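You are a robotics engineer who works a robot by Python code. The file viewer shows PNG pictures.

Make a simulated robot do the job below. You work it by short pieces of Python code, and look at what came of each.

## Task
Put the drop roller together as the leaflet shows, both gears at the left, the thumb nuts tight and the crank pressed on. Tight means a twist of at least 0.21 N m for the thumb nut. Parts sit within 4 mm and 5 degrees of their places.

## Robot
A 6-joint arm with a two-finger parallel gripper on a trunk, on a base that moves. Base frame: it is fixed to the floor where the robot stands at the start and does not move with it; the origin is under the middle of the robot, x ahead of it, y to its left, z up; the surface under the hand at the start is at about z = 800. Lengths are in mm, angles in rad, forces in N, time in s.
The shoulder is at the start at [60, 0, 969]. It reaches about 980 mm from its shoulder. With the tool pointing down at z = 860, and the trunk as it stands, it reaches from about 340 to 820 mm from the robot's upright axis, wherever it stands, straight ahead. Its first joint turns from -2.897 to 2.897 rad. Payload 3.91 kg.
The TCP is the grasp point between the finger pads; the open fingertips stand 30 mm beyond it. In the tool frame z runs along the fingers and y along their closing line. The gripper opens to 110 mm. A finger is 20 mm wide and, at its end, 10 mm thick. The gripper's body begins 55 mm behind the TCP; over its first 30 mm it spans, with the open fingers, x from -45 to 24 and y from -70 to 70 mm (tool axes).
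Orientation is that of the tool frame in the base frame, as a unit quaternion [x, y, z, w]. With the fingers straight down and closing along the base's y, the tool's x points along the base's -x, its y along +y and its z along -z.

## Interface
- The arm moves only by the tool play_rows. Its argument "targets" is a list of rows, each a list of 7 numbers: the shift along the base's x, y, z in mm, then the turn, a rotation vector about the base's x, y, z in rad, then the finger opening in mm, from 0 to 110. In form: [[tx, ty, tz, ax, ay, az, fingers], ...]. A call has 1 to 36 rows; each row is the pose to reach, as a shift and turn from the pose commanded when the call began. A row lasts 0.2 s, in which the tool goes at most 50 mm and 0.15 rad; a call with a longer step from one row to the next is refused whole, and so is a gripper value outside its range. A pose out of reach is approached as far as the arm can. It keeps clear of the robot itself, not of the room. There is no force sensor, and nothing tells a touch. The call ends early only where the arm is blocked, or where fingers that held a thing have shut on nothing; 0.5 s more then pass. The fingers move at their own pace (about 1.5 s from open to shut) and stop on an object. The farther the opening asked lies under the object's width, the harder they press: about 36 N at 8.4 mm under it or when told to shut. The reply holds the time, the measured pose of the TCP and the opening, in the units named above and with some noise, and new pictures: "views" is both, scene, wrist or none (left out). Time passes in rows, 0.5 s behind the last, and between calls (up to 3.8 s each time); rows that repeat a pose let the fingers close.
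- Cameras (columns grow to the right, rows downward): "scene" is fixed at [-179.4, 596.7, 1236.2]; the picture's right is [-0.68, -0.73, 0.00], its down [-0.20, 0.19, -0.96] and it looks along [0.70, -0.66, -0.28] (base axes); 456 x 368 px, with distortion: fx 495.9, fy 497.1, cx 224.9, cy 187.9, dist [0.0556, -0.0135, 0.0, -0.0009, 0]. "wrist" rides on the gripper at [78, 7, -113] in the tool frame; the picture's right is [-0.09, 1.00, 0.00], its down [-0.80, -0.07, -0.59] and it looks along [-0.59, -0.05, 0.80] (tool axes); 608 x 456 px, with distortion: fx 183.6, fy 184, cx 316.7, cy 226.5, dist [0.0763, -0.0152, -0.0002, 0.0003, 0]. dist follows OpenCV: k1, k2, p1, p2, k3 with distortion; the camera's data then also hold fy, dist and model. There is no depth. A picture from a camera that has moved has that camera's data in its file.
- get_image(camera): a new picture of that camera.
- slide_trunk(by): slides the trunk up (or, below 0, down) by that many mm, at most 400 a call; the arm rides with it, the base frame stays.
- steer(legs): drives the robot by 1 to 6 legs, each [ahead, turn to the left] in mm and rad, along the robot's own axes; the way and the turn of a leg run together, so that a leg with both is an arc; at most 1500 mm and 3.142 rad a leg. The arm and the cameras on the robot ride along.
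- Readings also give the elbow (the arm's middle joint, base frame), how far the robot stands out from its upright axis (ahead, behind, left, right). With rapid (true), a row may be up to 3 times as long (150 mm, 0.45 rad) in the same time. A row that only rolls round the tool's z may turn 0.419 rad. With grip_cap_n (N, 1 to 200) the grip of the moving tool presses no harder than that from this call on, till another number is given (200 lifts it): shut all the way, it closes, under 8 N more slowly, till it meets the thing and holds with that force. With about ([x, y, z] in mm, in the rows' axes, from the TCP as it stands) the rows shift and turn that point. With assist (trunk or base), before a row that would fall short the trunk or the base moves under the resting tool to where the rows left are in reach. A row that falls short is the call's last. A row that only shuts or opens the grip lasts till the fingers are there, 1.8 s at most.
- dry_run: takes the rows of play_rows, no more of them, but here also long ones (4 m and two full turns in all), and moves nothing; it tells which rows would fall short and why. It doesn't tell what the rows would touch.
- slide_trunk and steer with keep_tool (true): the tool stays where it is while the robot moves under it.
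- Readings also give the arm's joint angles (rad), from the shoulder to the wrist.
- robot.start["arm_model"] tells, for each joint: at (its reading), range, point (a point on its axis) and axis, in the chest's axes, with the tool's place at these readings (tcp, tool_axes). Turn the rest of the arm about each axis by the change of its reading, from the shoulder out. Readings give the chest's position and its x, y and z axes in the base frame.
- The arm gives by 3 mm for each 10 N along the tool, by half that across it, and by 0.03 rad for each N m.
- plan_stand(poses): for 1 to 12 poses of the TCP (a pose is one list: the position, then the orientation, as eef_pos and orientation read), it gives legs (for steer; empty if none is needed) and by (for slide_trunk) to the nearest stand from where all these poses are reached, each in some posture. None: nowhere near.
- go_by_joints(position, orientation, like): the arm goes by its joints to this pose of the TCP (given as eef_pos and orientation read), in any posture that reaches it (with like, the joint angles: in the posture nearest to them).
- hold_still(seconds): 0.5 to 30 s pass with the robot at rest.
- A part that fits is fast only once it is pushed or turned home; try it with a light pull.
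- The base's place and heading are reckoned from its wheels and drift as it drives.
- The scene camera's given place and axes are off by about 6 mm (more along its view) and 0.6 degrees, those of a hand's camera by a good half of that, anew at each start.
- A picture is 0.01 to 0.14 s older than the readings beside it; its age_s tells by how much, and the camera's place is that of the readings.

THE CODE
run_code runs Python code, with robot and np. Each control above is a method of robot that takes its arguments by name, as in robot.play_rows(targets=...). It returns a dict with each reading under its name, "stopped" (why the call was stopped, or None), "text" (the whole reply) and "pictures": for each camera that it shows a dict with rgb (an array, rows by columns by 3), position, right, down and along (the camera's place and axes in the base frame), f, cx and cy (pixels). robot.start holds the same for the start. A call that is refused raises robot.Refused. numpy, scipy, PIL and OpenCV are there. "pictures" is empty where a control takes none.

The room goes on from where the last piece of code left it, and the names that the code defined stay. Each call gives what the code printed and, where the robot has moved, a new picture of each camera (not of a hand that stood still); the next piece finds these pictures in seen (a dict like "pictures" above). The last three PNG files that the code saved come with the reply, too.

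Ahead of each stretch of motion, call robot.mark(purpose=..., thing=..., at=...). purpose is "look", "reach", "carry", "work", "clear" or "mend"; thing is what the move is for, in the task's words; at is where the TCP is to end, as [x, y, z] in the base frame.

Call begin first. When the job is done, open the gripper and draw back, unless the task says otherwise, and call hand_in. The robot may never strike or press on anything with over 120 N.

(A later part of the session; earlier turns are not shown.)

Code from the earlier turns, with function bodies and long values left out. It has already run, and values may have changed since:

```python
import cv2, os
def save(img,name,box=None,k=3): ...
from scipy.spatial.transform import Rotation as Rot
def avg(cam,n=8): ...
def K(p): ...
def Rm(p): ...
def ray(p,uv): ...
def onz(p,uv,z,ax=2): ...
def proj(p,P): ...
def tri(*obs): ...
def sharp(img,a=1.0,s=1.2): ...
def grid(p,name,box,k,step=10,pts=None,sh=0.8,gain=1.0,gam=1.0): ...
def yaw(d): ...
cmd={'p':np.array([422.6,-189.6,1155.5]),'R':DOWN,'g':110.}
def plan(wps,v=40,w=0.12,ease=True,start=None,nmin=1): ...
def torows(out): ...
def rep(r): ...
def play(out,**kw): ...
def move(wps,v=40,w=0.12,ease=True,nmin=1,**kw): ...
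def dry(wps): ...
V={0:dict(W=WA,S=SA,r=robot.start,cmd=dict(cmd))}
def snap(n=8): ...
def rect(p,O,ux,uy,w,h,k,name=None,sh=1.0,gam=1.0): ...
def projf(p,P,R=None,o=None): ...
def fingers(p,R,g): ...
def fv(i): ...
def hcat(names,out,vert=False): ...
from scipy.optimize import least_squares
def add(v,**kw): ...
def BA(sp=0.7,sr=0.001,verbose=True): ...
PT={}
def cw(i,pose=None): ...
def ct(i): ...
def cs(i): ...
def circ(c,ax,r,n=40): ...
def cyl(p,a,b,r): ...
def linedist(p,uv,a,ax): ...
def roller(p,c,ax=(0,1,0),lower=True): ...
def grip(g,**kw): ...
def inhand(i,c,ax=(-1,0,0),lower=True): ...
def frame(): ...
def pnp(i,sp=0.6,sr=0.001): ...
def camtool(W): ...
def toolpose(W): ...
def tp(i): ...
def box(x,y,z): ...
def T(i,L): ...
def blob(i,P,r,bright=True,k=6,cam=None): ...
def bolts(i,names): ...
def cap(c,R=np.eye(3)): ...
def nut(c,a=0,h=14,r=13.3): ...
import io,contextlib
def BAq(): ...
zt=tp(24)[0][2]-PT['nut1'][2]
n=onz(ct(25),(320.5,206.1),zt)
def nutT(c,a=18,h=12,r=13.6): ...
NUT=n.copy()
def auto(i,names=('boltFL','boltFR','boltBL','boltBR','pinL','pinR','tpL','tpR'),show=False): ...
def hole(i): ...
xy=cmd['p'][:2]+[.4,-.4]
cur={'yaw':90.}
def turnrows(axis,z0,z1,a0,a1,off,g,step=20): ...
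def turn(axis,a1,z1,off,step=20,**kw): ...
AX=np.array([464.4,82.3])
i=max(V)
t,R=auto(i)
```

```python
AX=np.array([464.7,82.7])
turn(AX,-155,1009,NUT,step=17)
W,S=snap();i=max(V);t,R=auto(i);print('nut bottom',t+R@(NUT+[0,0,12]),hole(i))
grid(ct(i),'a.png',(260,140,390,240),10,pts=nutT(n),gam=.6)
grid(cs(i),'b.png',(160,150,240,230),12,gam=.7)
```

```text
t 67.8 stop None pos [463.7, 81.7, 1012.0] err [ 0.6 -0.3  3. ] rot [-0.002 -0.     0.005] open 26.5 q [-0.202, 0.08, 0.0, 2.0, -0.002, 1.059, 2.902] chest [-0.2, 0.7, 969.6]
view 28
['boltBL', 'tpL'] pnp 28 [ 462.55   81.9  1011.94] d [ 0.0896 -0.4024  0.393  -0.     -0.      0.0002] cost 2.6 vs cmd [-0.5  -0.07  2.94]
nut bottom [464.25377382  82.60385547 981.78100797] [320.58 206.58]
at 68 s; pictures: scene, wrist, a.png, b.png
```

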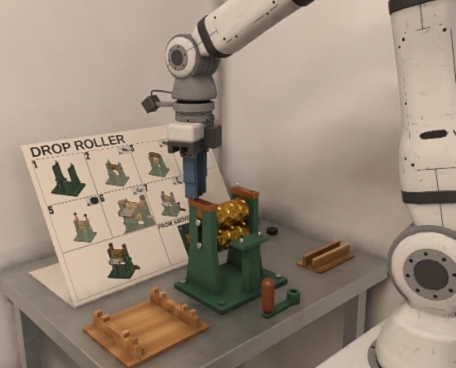

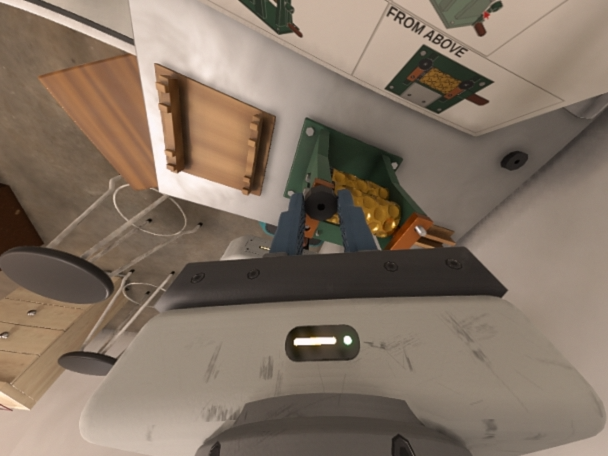

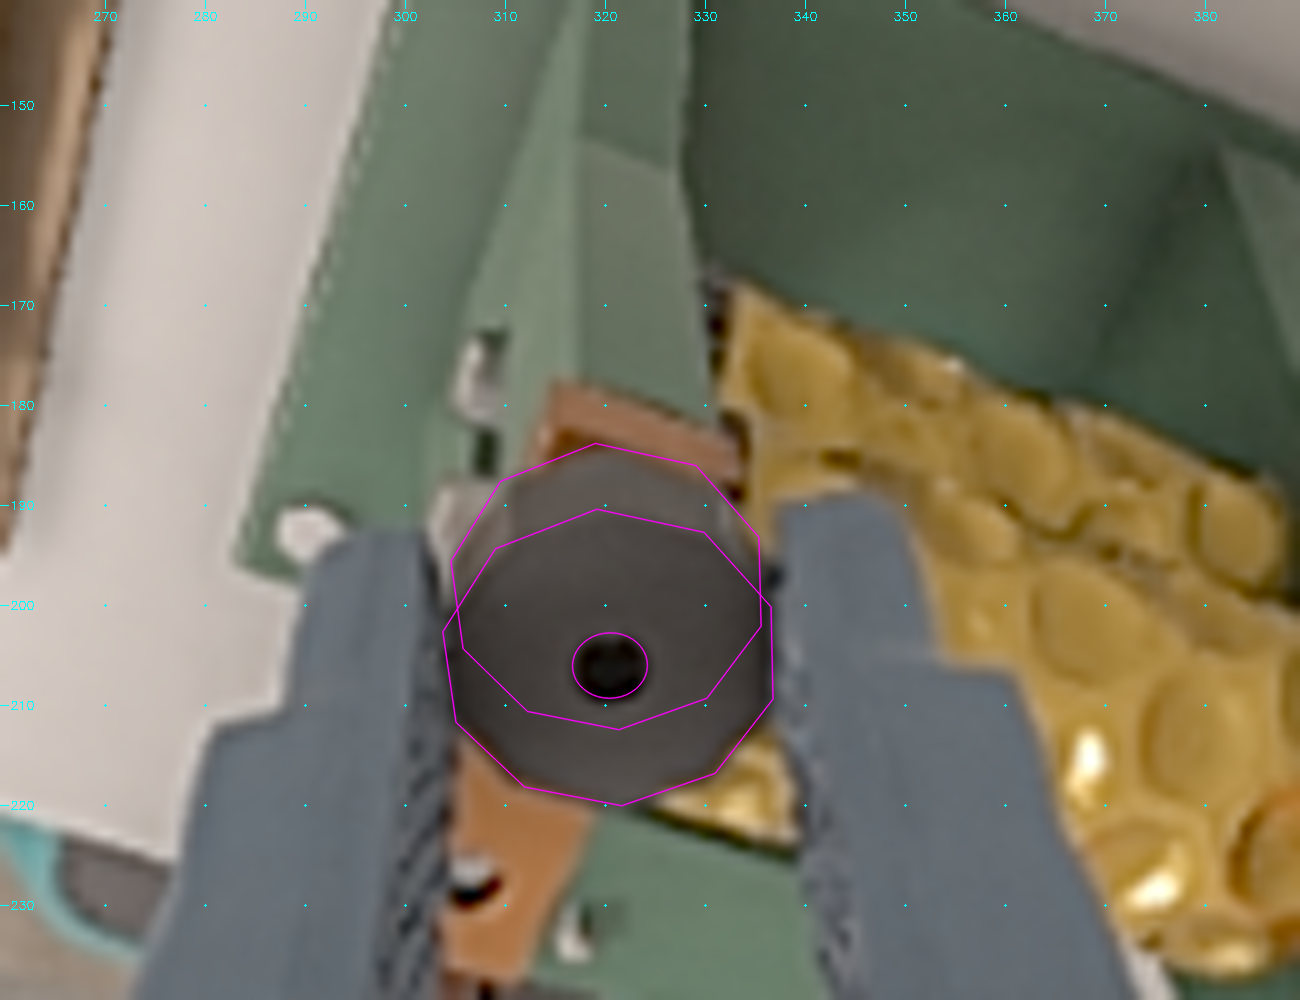

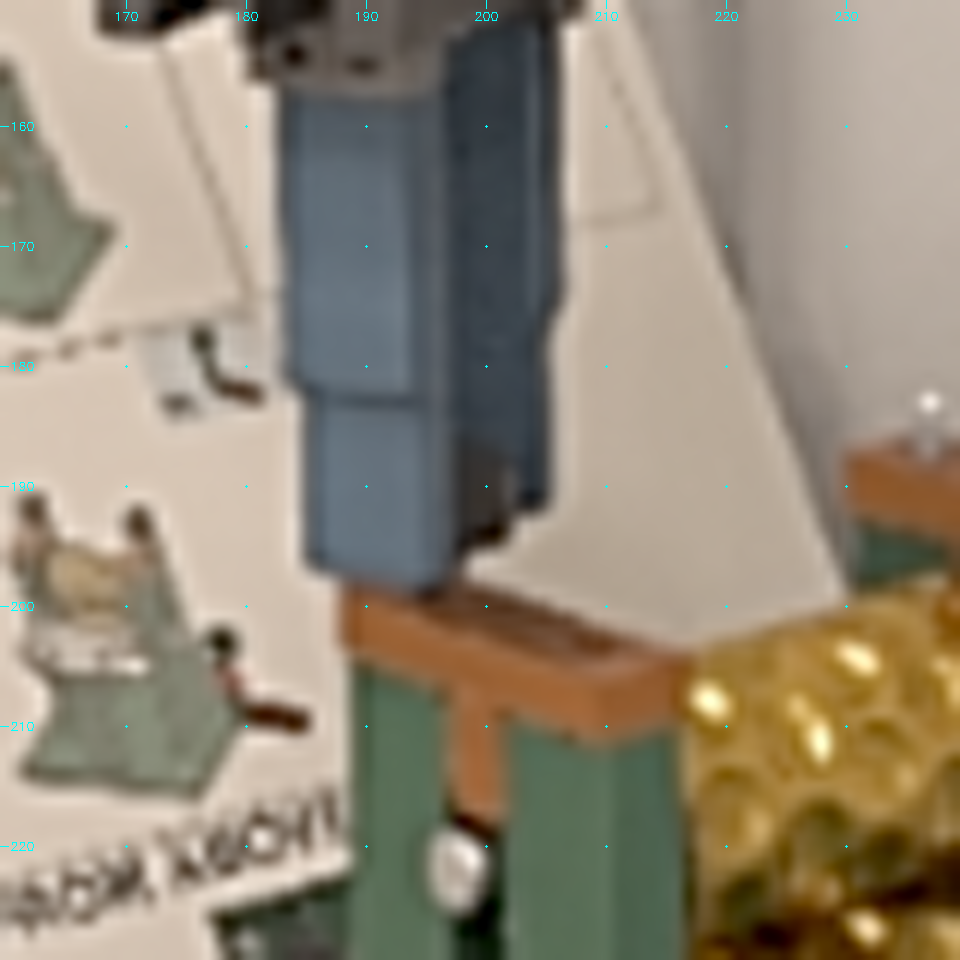

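```python
move([(cmd['p']+[0,0,6.5],None,None)],v=3.5,ease=False)
W,S=snap();i=max(V);t,R=auto(i);print('nut bottom',t+R@(NUT+[0,0,12]),hole(i))
def shift(a,b,box,cam='S'):
    x0,y0,x1,y1=box;A=V[a][cam]['rgb'].mean(2).astype(np.float32);B=V[b][cam]['rgb'].mean(2).astype(np.float32)
    m=cv2.matchTemplate(B[max(y0-8,0):y1+8,x0-8:x1+8],A[y0:y1,x0:x1],cv2.TM_CCOEFF_NORMED);_,_,_,l=cv2.minMaxLoc(m)
    w=np.array([[1,0,x0-8+l[0]],[0,1,max(y0-8,0)+l[1]]],np.float32);c,w=cv2.findTransformECC(A[y0:y1,x0:x1].copy(),B,w,cv2.MOTION_TRANSLATION,(3,100,1e-6),None,1)
    return (w[:,2]-[x0,y0]).round(2),round(c,3)
print(shift(i-1,i,(168,118,222,150)))
grid(cs(i),'b.png',(160,150,240,230),12,gam=.7)
```

```text
t 68.4 stop None pos [463.8, 81.7, 1012.0] err [ 0.7 -0.3 -3.5] rot [-0.002  0.002  0.005] open 26.5 q [-0.201, 0.079, 0.0, 2.0, -0.002, 1.063, 2.902] chest [-0.8, 0.8, 969.2]
view 29
['boltFR', 'boltBL'] pnp 29 [ 462.84   82.14 1011.29] d [ 0.2873 -0.1691 -0.2772  0.     -0.0002  0.0003] cost 1.3 vs cmd [-0.22  0.17 -4.21]
nut bottom [464.48703823  82.84438418 981.13049019] [320.63 206.55]
(array([-0.11, -0.05]), 0.999)
at 68 s; pictures: scene, wrist, b.png
```

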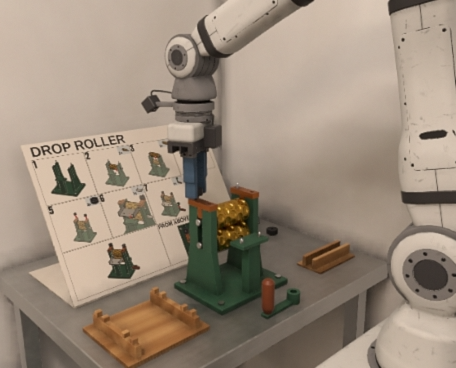

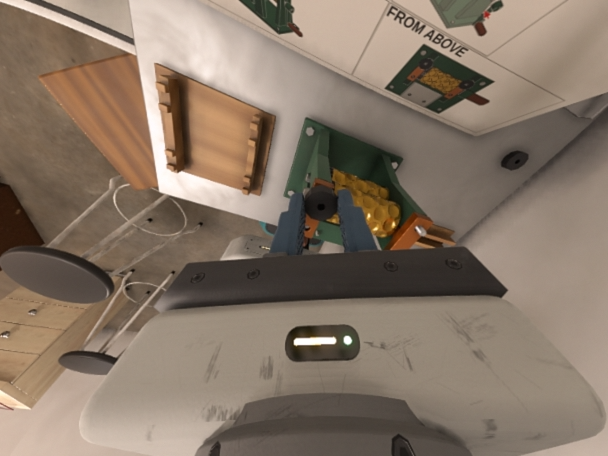

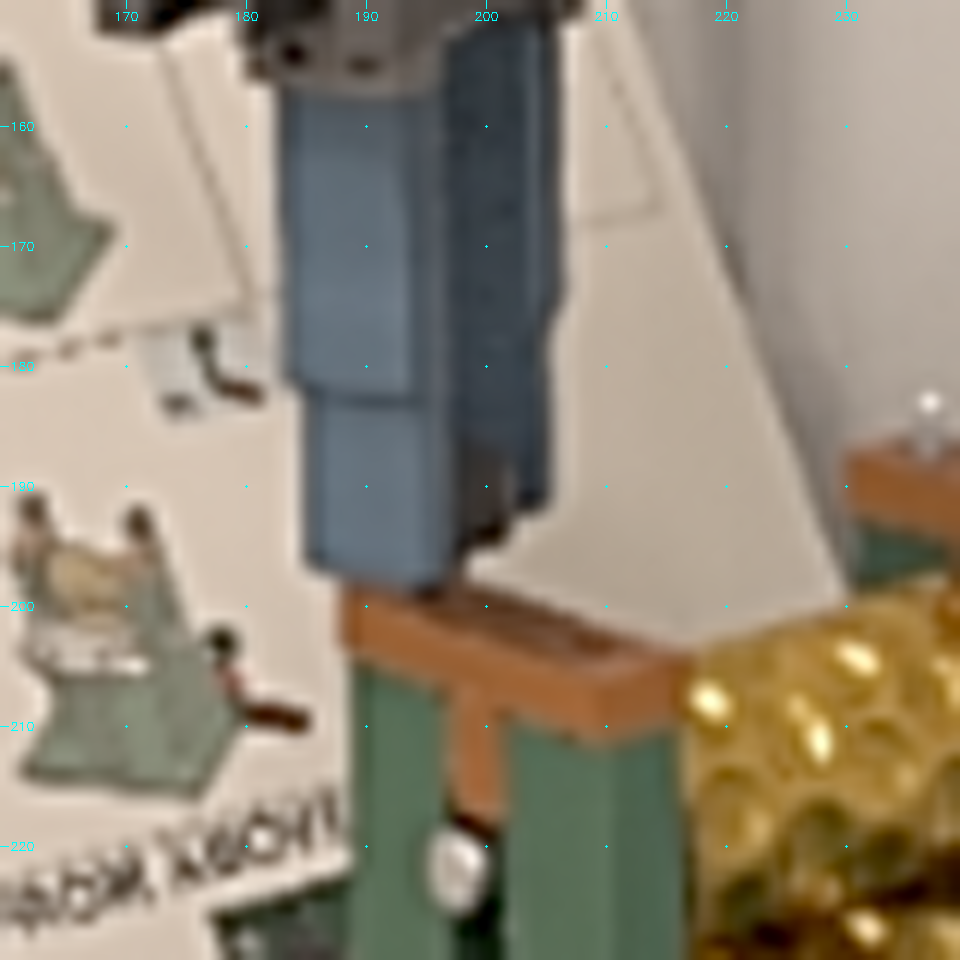

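```python
def sweep(axis,z0,z1,a0,a1,g,n=15,p0=None):
    wt=np.ones(n);wt[0]=.6;wt[-1]=.45;s=np.cumsum(wt)/wt.sum();out=[]
    for u in s:
        xy=np.array(axis) if p0 is None else p0[:2]+(np.array(axis)-p0[:2])*u
        out.append((np.array([*xy,z0+(z1-z0)*u]),yaw(a0+(a1-a0)*u),g))
    return out
def cycle(axis,z,dz,a_back,a_end,capn=13):
    out=[(cmd['p'],cmd['R'],37)]+sweep(axis,cmd['p'][2],z,cur['yaw'],a_back,37,p0=cmd['p'])
    out+=[(out[-1][0],out[-1][1],0)]+sweep(axis,z,z-dz,a_back,a_end,0)
    r=play(out,grip_cap_n=capn);cur['yaw']=a_end;return r
def status(stud,name='a.png',sb=(160,150,240,230)):
    W,S=snap(6);i=max(V);t,R=auto(i,('boltFL','boltFR','boltBL','boltBR'));uv=hole(i)
    o,d=ray(cw(i),uv);s=((PT[stud][:2]-o[:2])@d[:2])/(d[:2]@d[:2]);print('hole',uv,'nut top',(o+s*d).round(2))
    grid(ct(i),'1.bmp',(285,160,360,240),9,pts=nutT(onz(ct(i),uv,20.5)),gam=.6);grid(cs(i),'2.bmp',sb,9,gam=.7);hcat(['1.bmp','2.bmp'],name)
    return i
AX=np.array([464.3,82.7])
cycle(AX,1014.3,1.3,169,-155)
i=status('studL');print(shift(28,i,(168,118,222,150)))
```

```text
t 77.1 stop None pos [463.4, 83.3, 1012.4] err [-0.9  0.6 -0.6] rot [0.001 0.004 0.001] open 26.1 q [-0.201, 0.084, 0.0, 1.995, 0.0, 1.065, 2.908] chest [-0.9, 0.6, 969.6]
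view 30
['boltBL'] pnp 30 [ 463.77   82.85 1012.22] d [ 0.2465 -0.6022 -0.0276 -0.0003 -0.0001 -0.    ] cost 1.0 vs cmd [-0.53  0.15 -0.78]
hole [320.72 207.46] nut top [463.8   82.79 993.26]
(array([-0.85, -0.15]), 0.998)
at 77 s; pictures: scene, wrist, a.png
```

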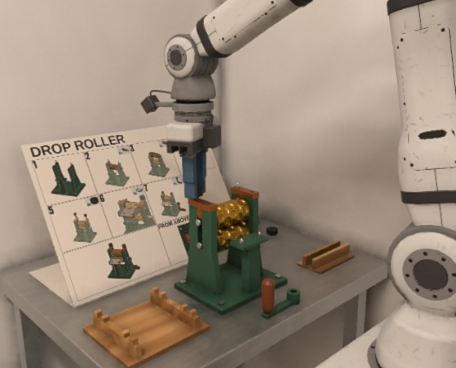

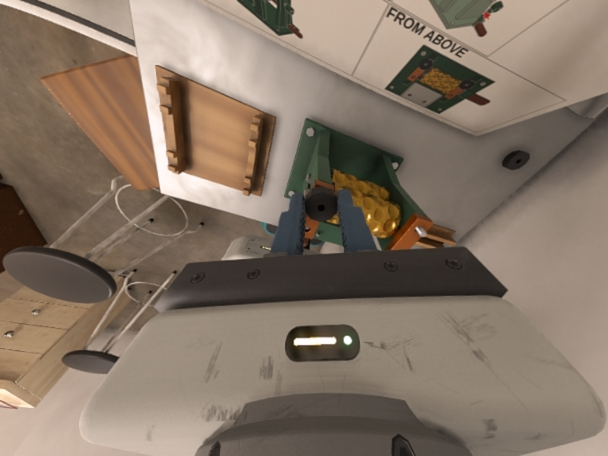

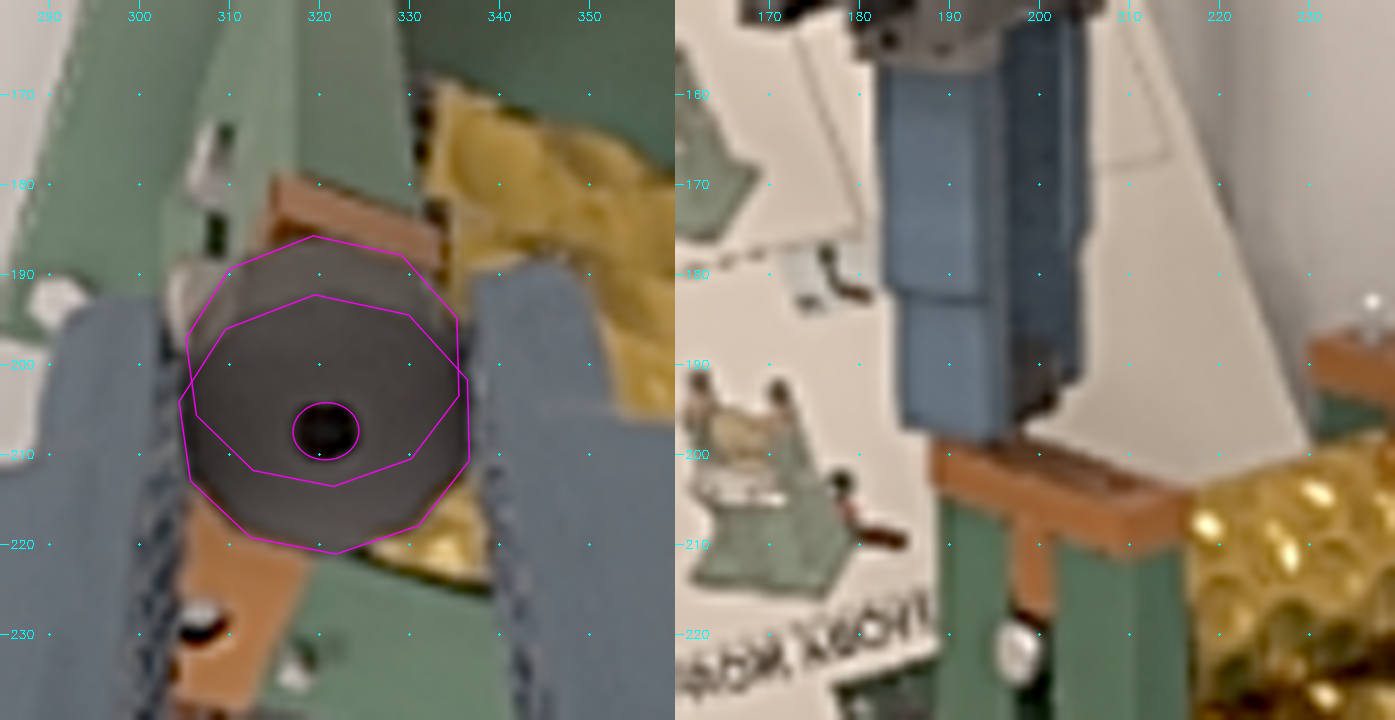

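```python
def rz(r): return (Rot.from_quat(r['orientation'])*cmd['R'].inv()).as_rotvec()[2]
z=1014.0
for k in range(3):
    r=cycle(AX,z,.9,169,-155);z-=.9
    i=status('studL','abc'[k]+'.png');print(shift(30,i,(168,118,222,150)))
    if r['stopped'] or rz(r)>.008: break
```

```text
t 85.5 stop None pos [463.3, 83.2, 1012.5] err [-1.   0.5 -0.6] rot [0.004 0.001 0.001] open 25.6 q [-0.201, 0.082, 0.0, 1.997, 0.003, 1.063, 2.902] chest [-0.9, 0.6, 969.6]
view 31
['boltBL'] pnp 31 [ 463.69   83.02 1012.34] d [ 0.3723 -0.7285 -0.0466 -0.0004 -0.0002 -0.0001] cost 1.5 vs cmd [-0.61  0.32 -0.76]
hole [320.69 206.65] nut top [463.72  83.01 992.01]
(array([ 0.27, -0.15]), 0.999)
t 93.7 stop None pos [464.5, 82.5, 1011.3] err [ 0.2 -0.2 -0.9] rot [ 0.002 -0.002 -0.001] open 25.6 q [-0.201, 0.084, 0.0, 1.997, 0.002, 1.059, 2.909] chest [-0.7, 0.8, 969.6]
view 32
['boltBL'] pnp 32 [ 464.45   83.08 1010.9 ] d [ 0.0515 -0.1027 -0.0065 -0.0001 -0.     -0.    ] cost 0.0 vs cmd [ 0.15  0.38 -1.3 ]
hole [320.78 207.74] nut top [463.85  82.68 991.05]
(array([-0.39,  0.55]), 0.997)
t 102.3 stop None pos [462.9, 82.4, 1009.9] err [-1.4 -0.3 -1.4] rot [ 0.006 -0.001  0.008] open 26.7 q [-0.199, 0.082, 0.0, 2.004, 0.003, 1.054, 2.896] chest [-0.9, 0.6, 969.6]
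view 33
['boltBL'] pnp 33 [ 462.94   82.66 1009.69] d [ 0.3237 -0.179  -0.0511 -0.0001 -0.0002 -0.    ] cost 0.3 vs cmd [-1.36 -0.04 -1.61]
hole [320.71 206.15] nut top [463.76  82.9  989.93]
(array([0.78, 1.21]), 0.997)
at 102 s; pictures: scene, wrist, a.png, b.png, c.png
```

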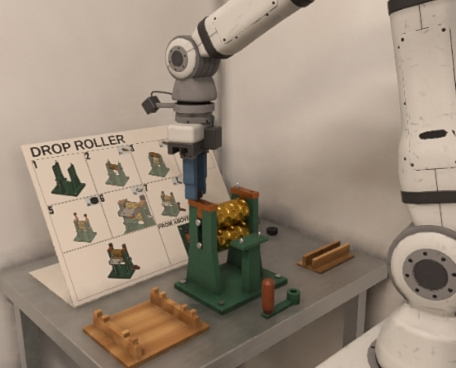

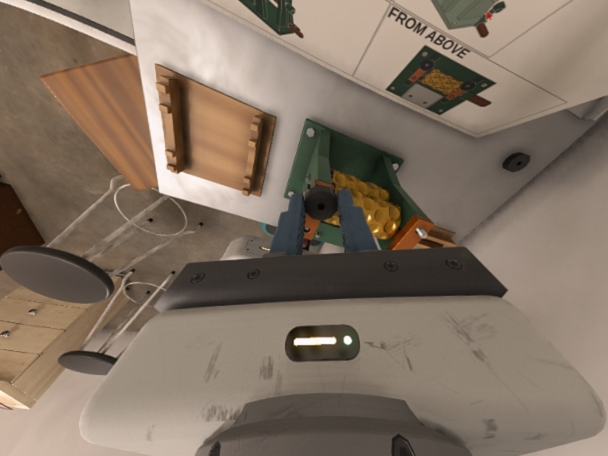

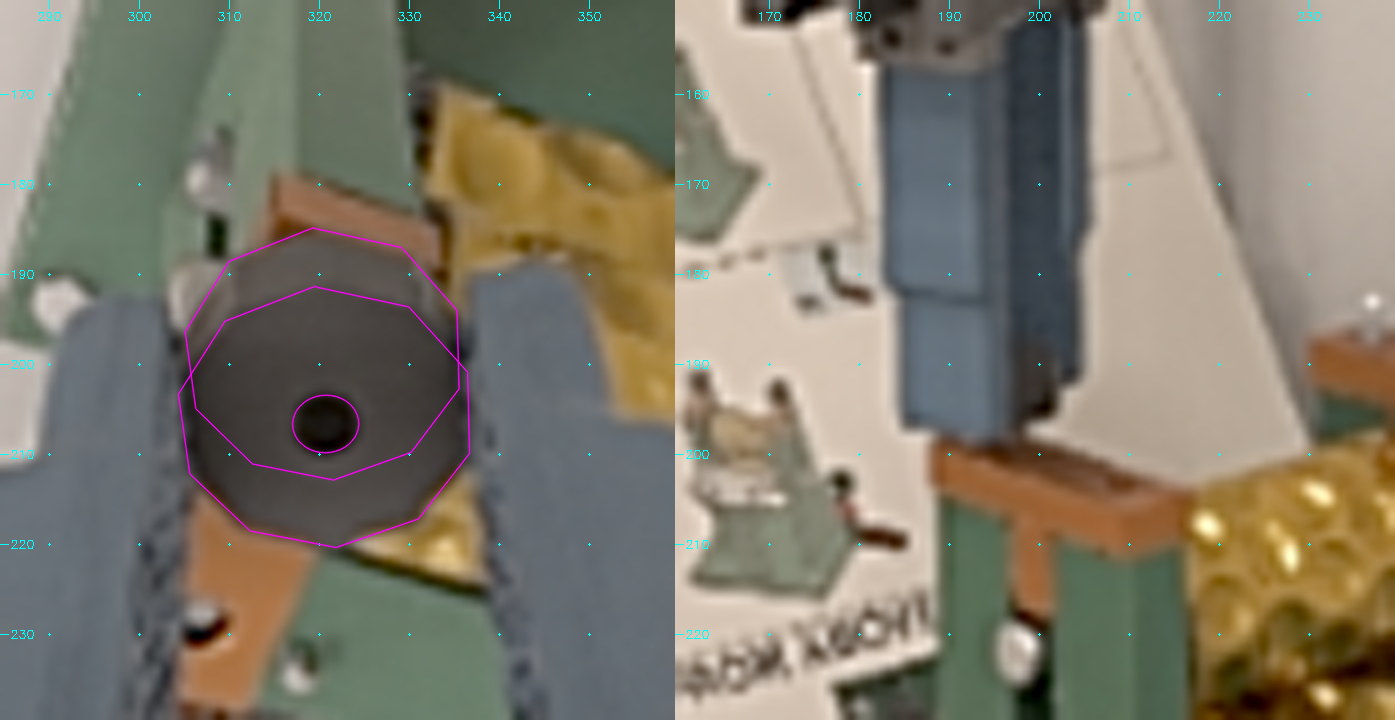

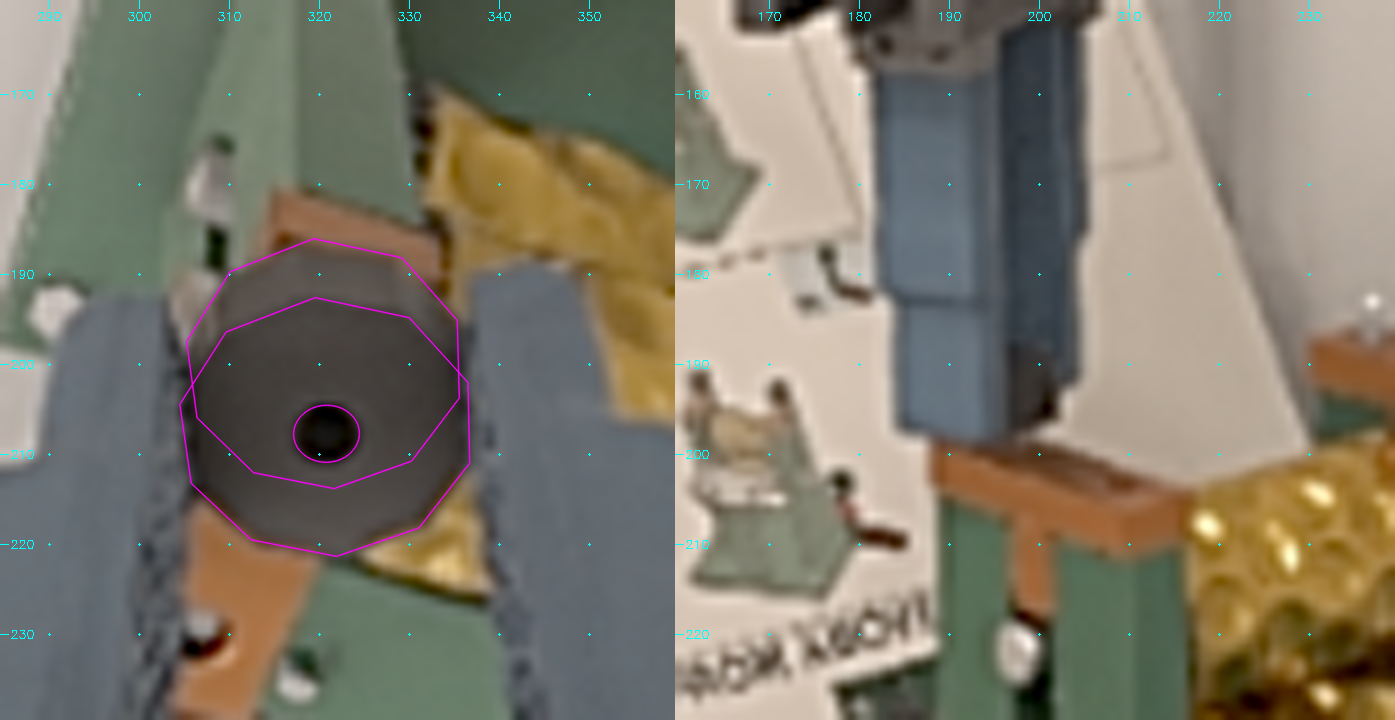

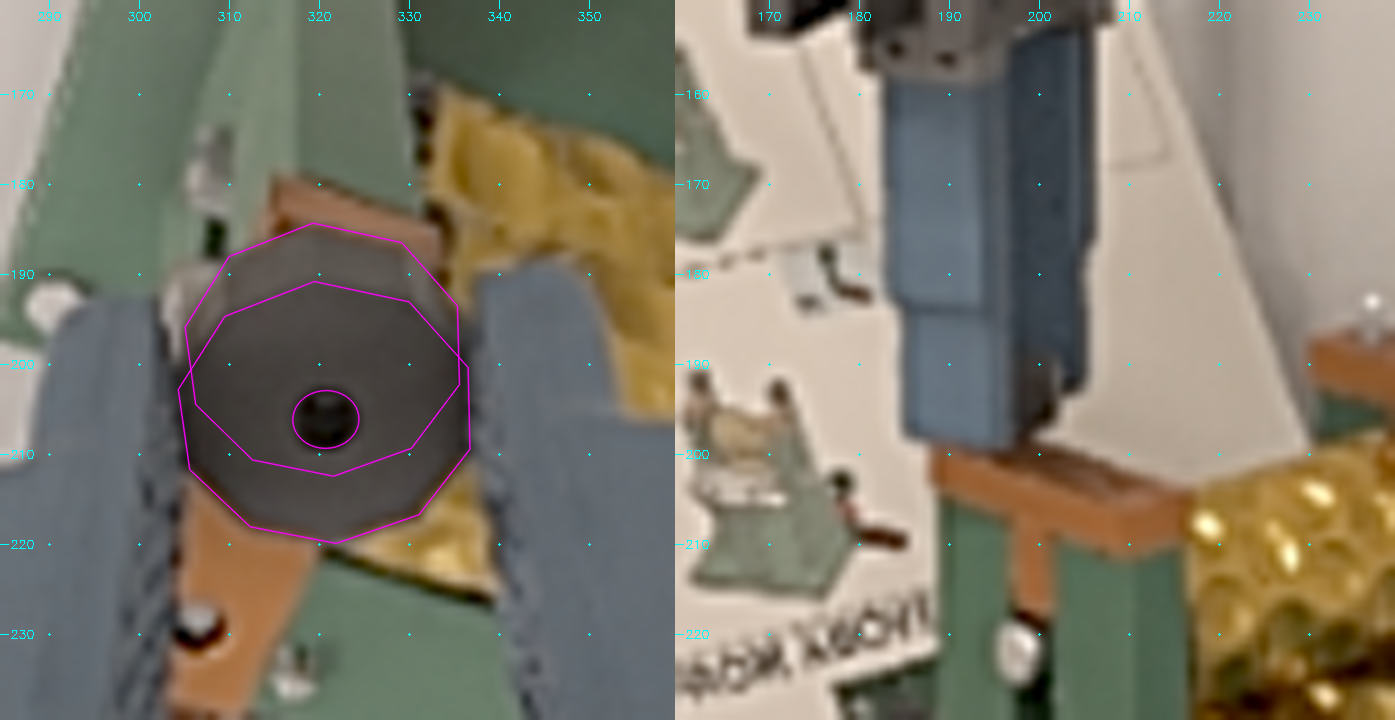

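```python
def back(axis,z,a_back,n=15):
    r=play([(cmd['p'],cmd['R'],37)]+sweep(axis,cmd['p'][2],z,cur['yaw'],a_back,37,n,p0=cmd['p']));cur['yaw']=a_back;return r
def fwd(axis,dz,a_end,capn=13,n=15,close=True):
    z=cmd['p'][2];r=play(([(cmd['p'],cmd['R'],0)] if close else [])+sweep(axis,z,z-dz,cur['yaw'],a_end,0,n),grip_cap_n=capn);cur['yaw']=a_end;return r
back(AX,1011.2,169)
i=status('studL')
sx,sy=PT['studL'][:2]
grid(cs(i),'1.bmp',(178,178,214,214),20,gam=.6,sh=1.2);grid(cs(27),'2.bmp',(178,178,214,214),20,gam=.6,sh=1.2);hcat(['1.bmp','2.bmp'],'b.png')
grid(cs(i),'1.bmp',(178,178,214,214),20,gam=.6,sh=1.2,pts=[circ([sx,sy,h],[0,0,1],13.2) for h in(990,978)]+[circ([sx,sy,973],[0,0,1],7)])
grid(cs(i),'2.bmp',(254,214,290,250),20,gam=.6,sh=1.2,pts=[circ(PT['nut2']-[0,0,h],[0,0,1],13.2) for h in(0,12)]+[circ(PT['nut2']-[0,0,16],[0,0,1],7)]);hcat(['1.bmp','2.bmp'],'c.png')
```

```text
t 106.4 stop None pos [464.4, 82.1, 1008.8] err [ 0.1 -0.6 -2.4] rot [0.    0.004 0.006] open 37.1 q [-0.201, 0.086, 0.0, 2.0, 0.002, 1.058, -2.754] chest [-0.6, 0.7, 969.5]
view 34
['boltBL', 'boltBR'] pnp 34 [ 463.63   82.27 1009.08] d [-0.272  -0.3102  0.1384 -0.0002  0.0001 -0.0003] cost 0.7 vs cmd [-0.67 -0.43 -2.12]
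hole [320.1  207.66] nut top [463.69  82.67 990.31]
at 106 s; pictures: scene, wrist, a.png, b.png, c.png
```

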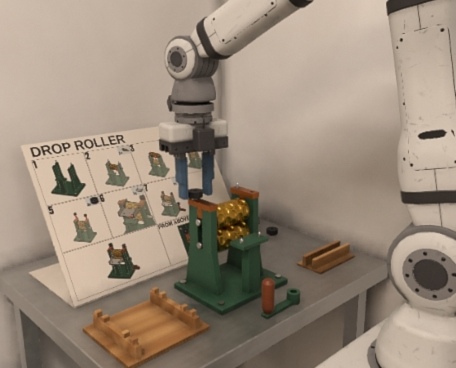

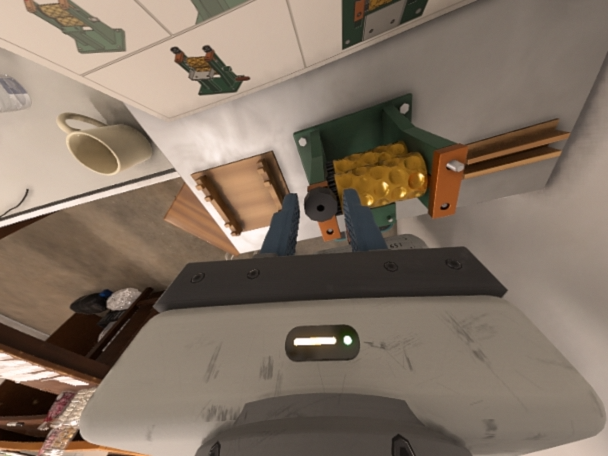

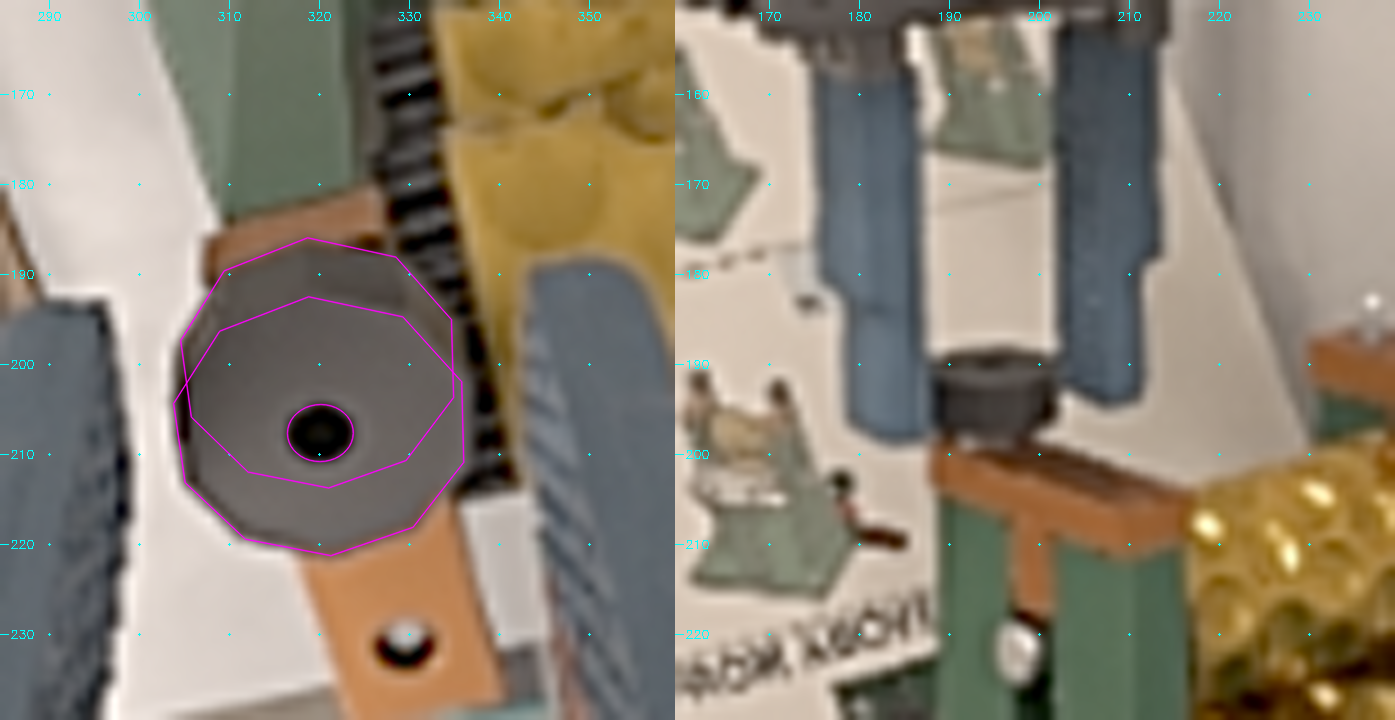

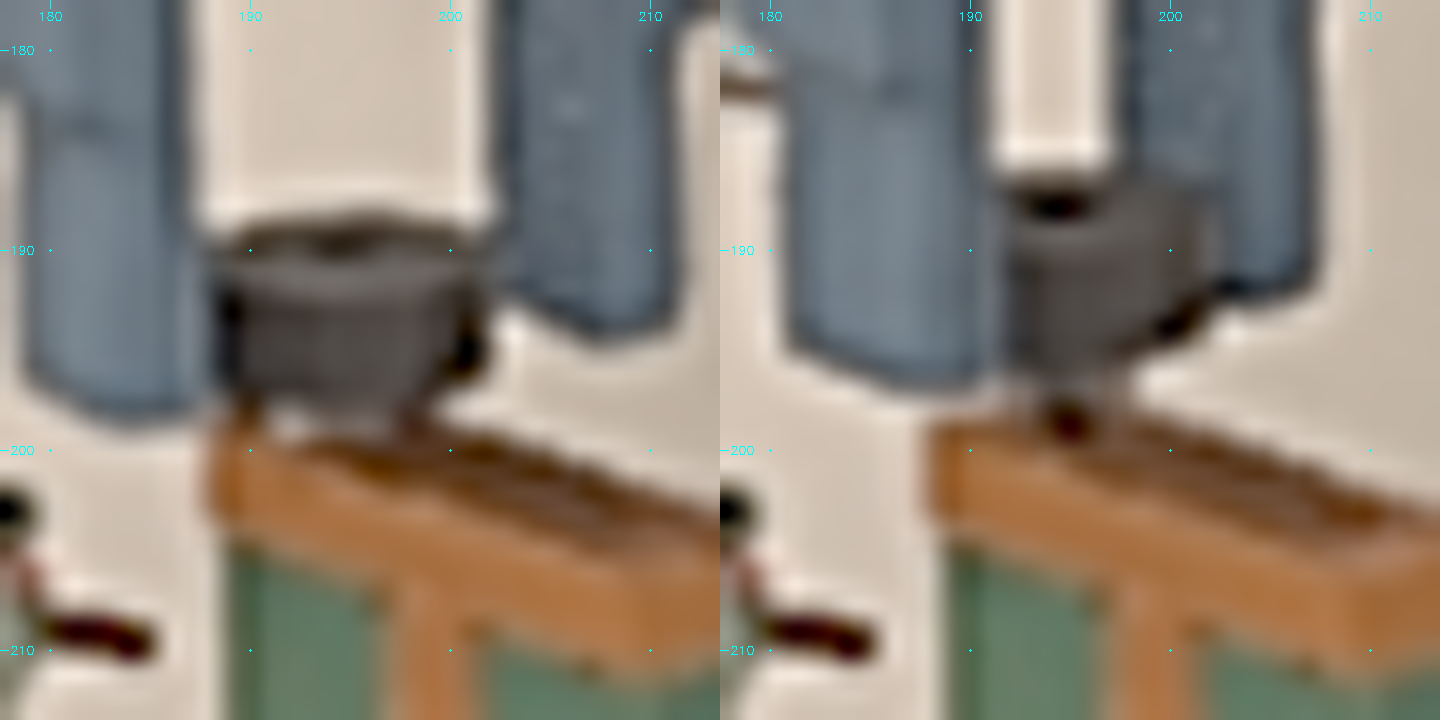

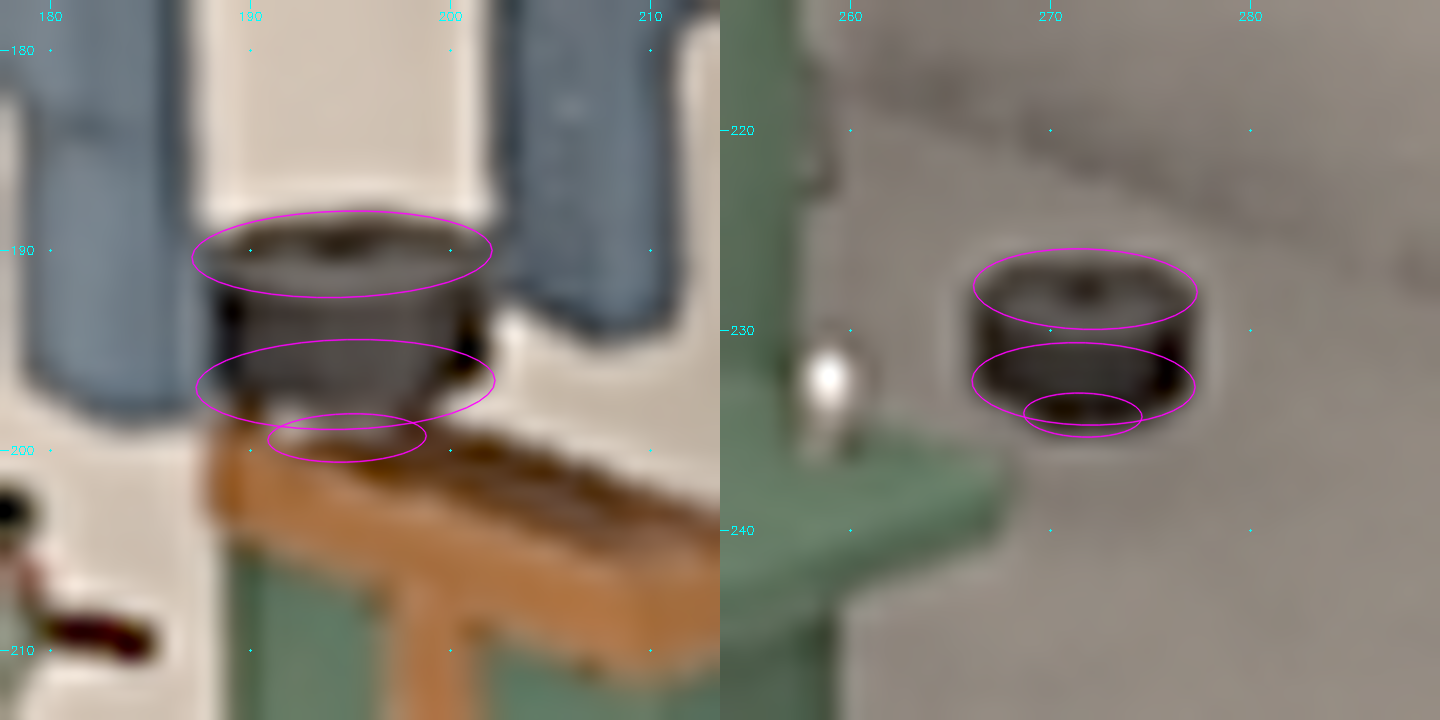

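```python
def phase(i,zt=19.5):
    p=ct(i);c=onz(p,hole(i),zt);g=p['rgb'].astype(np.float32);A=np.radians(np.arange(108,252,2.));rr=np.arange(10.5,16,.05);E=[]
    for a in A:
        uv=projf(p,c+np.outer(rr,[np.cos(a),np.sin(a),0])).astype(np.float32);v=cv2.remap(g,uv[None,:,0],uv[None,:,1],cv2.INTER_CUBIC)[0].mean(1)
        d=np.convolve(np.gradient(v),np.ones(15)/15,'same');d[:12]=0;d[-12:]=0;w=np.clip(abs(d)-.6*abs(d).max(),0,None);E.append((w@rr)/w.sum())
    E=np.array(E);B=np.stack([A*0+1,np.cos(A),np.sin(A),np.cos(10*A),np.sin(10*A)],1)
    s=least_squares(lambda x:B@x-E,[13,0,0,0,0],loss='cauchy',f_scale=.2).x
    return round(np.degrees(np.arctan2(s[4],s[3]))/10,1),round(np.hypot(s[3],s[4]),2)
print([(j,phase(j)) for j in range(24,35)])
fwd(AX,.5,7,n=8)
i=status('studL');print(phase(i))
grid(cs(i),'1.bmp',(178,178,214,214),20,gam=.6,sh=1.2);grid(cs(34),'2.bmp',(178,178,214,214),20,gam=.6,sh=1.2);hcat(['1.bmp','2.bmp'],'b.png')
```

```text
[(24, (np.float64(4.8), np.float64(0.28))), (25, (np.float64(5.7), np.float64(0.28))), (26, (np.float64(5.6), np.float64(0.29))), (27, (np.float64(6.5), np.float64(0.28))), (28, (np.float64(5.5), np.float64(0.34))), (29, (np.float64(5.9), np.float64(0.32))), (30, (np.float64(6.3), np.float64(0.32))), (31, (np.float64(4.0), np.float64(0.26))), (32, (np.float64(-3.3), np.float64(0.25))), (33, (np.float64(1.3), np.float64(0.3))), (34, (np.float64(1.4), np.float64(0.27)))]
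t 109.8 stop None pos [463.1, 82.0, 1010.2] err [-1.2 -0.7 -0.5] rot [-0.     0.002 -0.   ] open 27.1 q [-0.202, 0.086, 0.0, 2.002, 0.0, 1.056, 0.082] chest [-1.0, 0.6, 969.6]
view 35
['boltFL', 'boltFR'] pnp 35 [ 462.98   82.76 1009.54] d [-0.136   0.4093  0.1059  0.0002  0.0001 -0.0001] cost 0.5 vs cmd [-1.32  0.06 -1.16]
hole [320.84 208.71] nut top [463.75  82.96 991.09]
(np.float64(-16.8), np.float64(0.24))
at 110 s; pictures: scene, wrist, a.png, b.png
```

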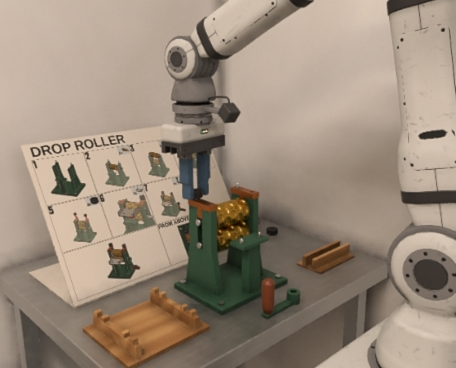

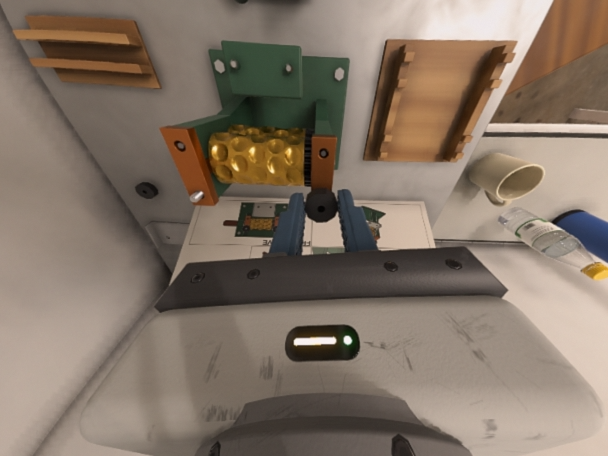

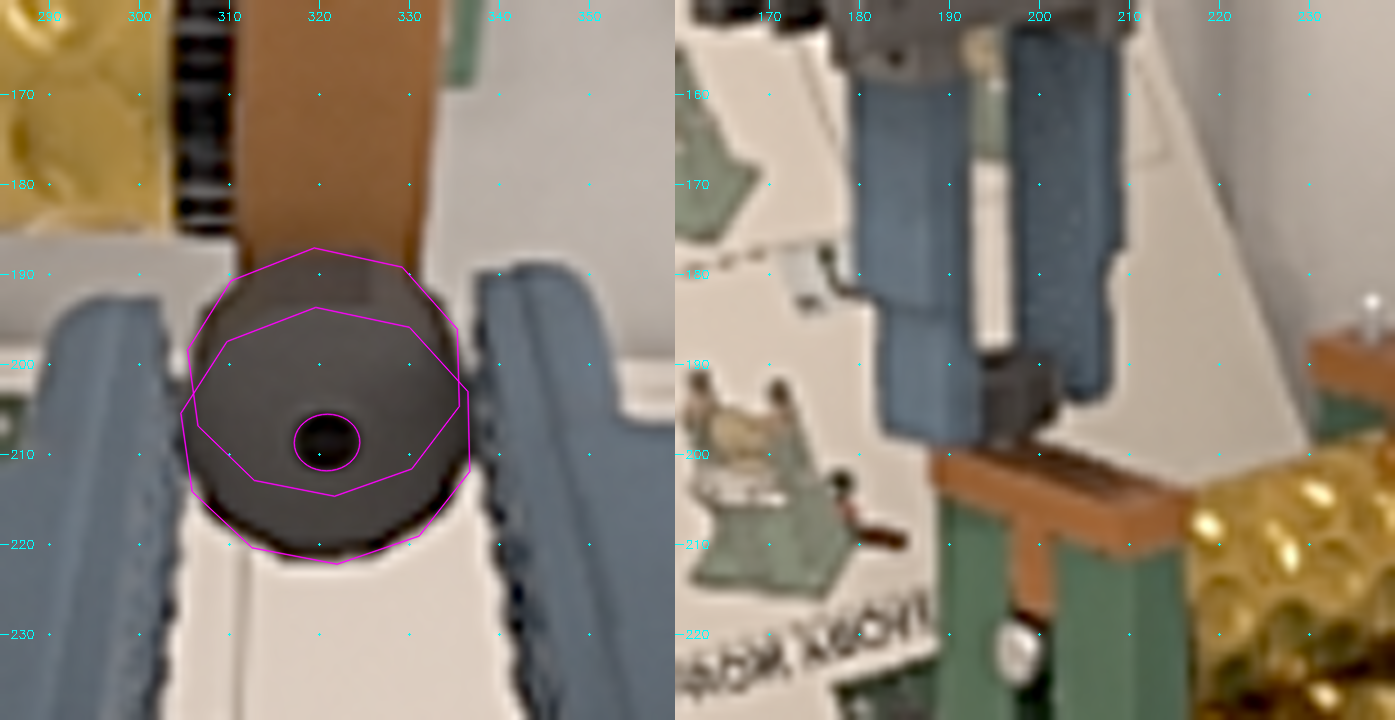

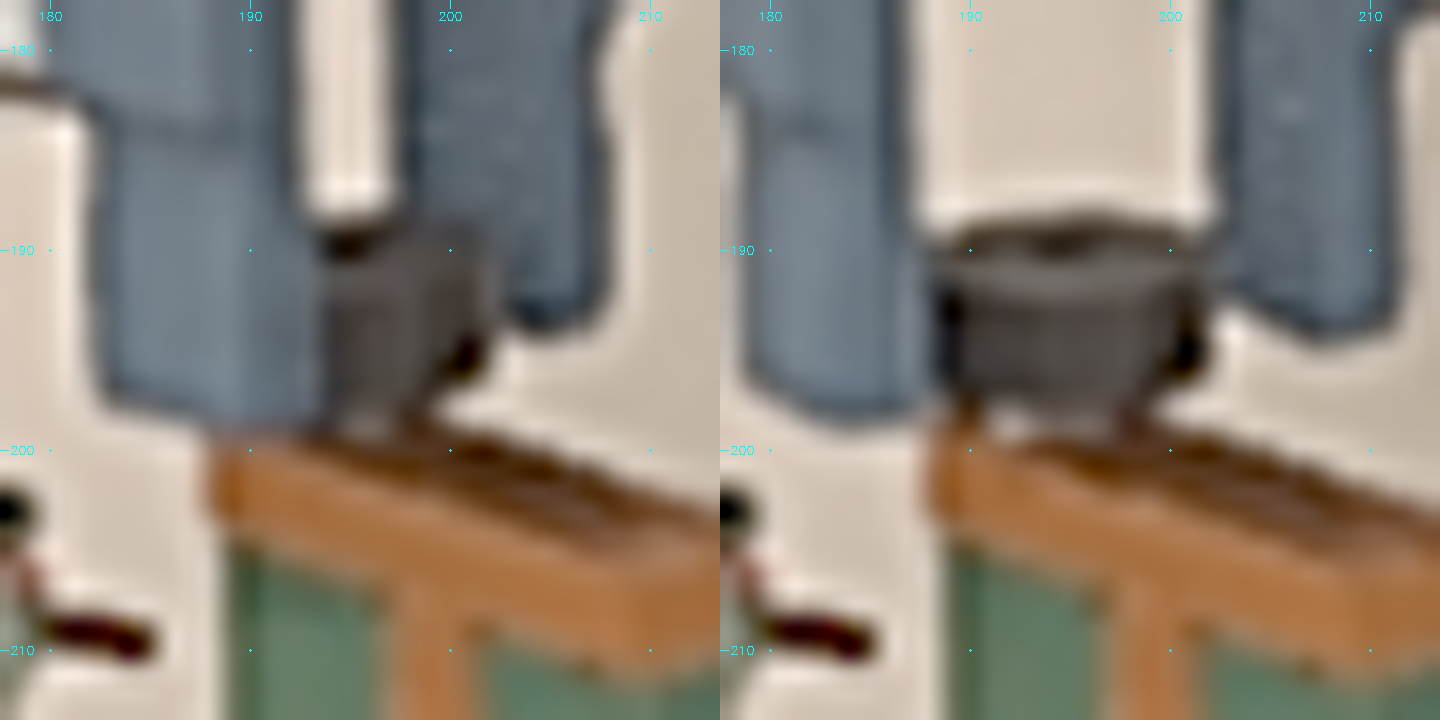

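```python
fwd(AX,0,-19,capn=25,n=4)
i=status('studL');print(phase(i))
def yawof(i): R=tp(i)[1];return np.degrees(np.arctan2(-R[1,0],-R[0,0]))
for j in range(33,i+1): print(j,'yaw',round(yawof(j),2),'nut angle mod 36',round((yawof(j)-phase(j)[0])%36,1))
```

```text
t 111.3 stop None pos [464.1, 82.4, 1009.7] err [-0.2 -0.3 -1. ] rot [-0.002  0.002  0.01 ] open 26.0 q [-0.202, 0.086, 0.0, 2.0, 0.0, 1.058, 0.524] chest [-0.9, 0.6, 969.6]
view 36
['boltFL', 'boltBL'] pnp 36 [ 463.53   82.94 1009.79] d [-0.1411  0.6891  0.0627  0.0004  0.0001 -0.0001] cost 1.0 vs cmd [-0.77  0.24 -0.91]
hole [320.97 207.93] nut top [463.82  83.1  991.09]
(np.float64(-1.4), np.float64(0.29))
33 yaw -154.66 nut angle mod 36 24.0
34 yaw 169.18 nut angle mod 36 23.8
35 yaw 6.89 nut angle mod 36 23.7
36 yaw -18.41 nut angle mod 36 19.0
at 111 s; pictures: scene, wrist, a.png
```

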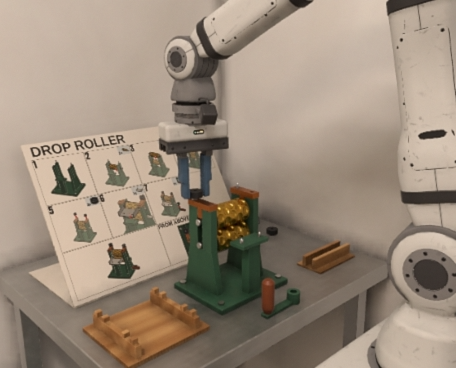

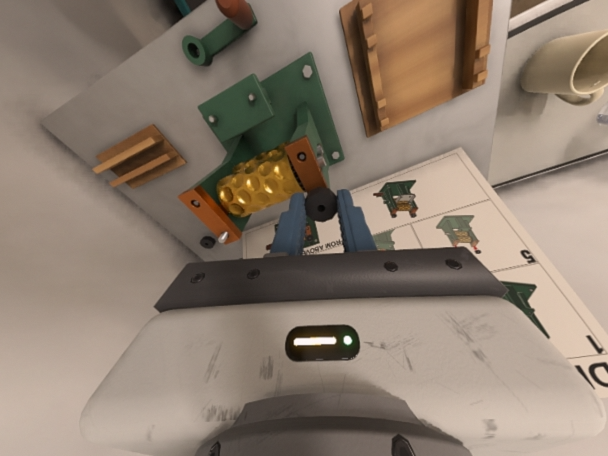

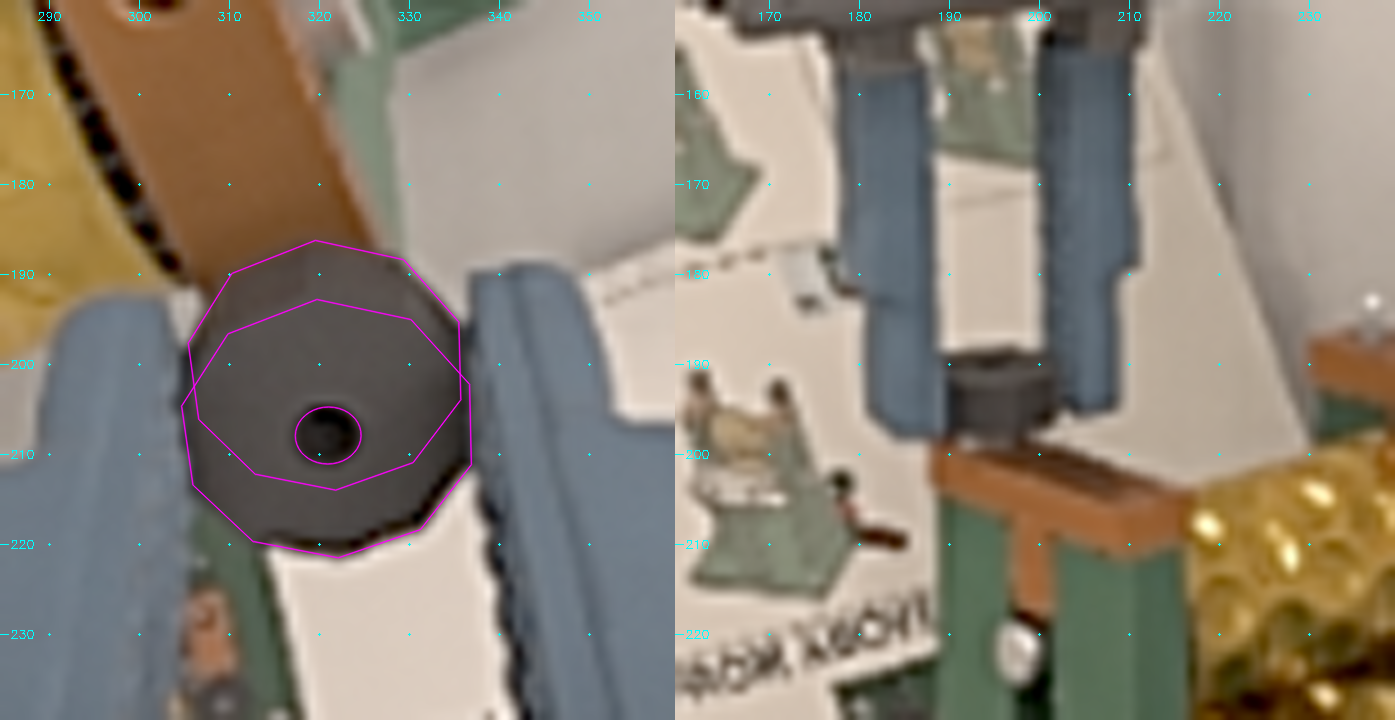

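```python
fwd(AX,0,-33,capn=25,n=3,close=False)
i=status('studL');print(phase(i))
for j in range(35,i+1): print(j,'yaw',round(yawof(j),2),'nut angle mod 36',round((yawof(j)-phase(j)[0])%36,1))
```

```text
t 112.4 stop None pos [464.0, 82.5, 1009.6] err [-0.3 -0.2 -1.1] rot [0.002 0.001 0.006] open 26.8 q [-0.201, 0.086, 0.0, 2.0, 0.003, 1.056, 0.768] chest [-1.0, 0.8, 969.6]
view 37
['boltFL', 'boltBL', 'boltBR'] pnp 37 [ 463.54   82.82 1009.92] d [ 0.7161  0.4377  0.2409  0.0001 -0.0004  0.0001] cost 2.2 vs cmd [-0.76  0.12 -0.78]
hole [320.92 208.13] nut top [463.78  82.97 991.6 ]
(np.float64(16.6), np.float64(0.25))
35 yaw 6.89 nut angle mod 36 23.7
36 yaw -18.41 nut angle mod 36 19.0
37 yaw -32.6 nut angle mod 36 22.8
at 112 s; pictures: scene, wrist, a.png
```

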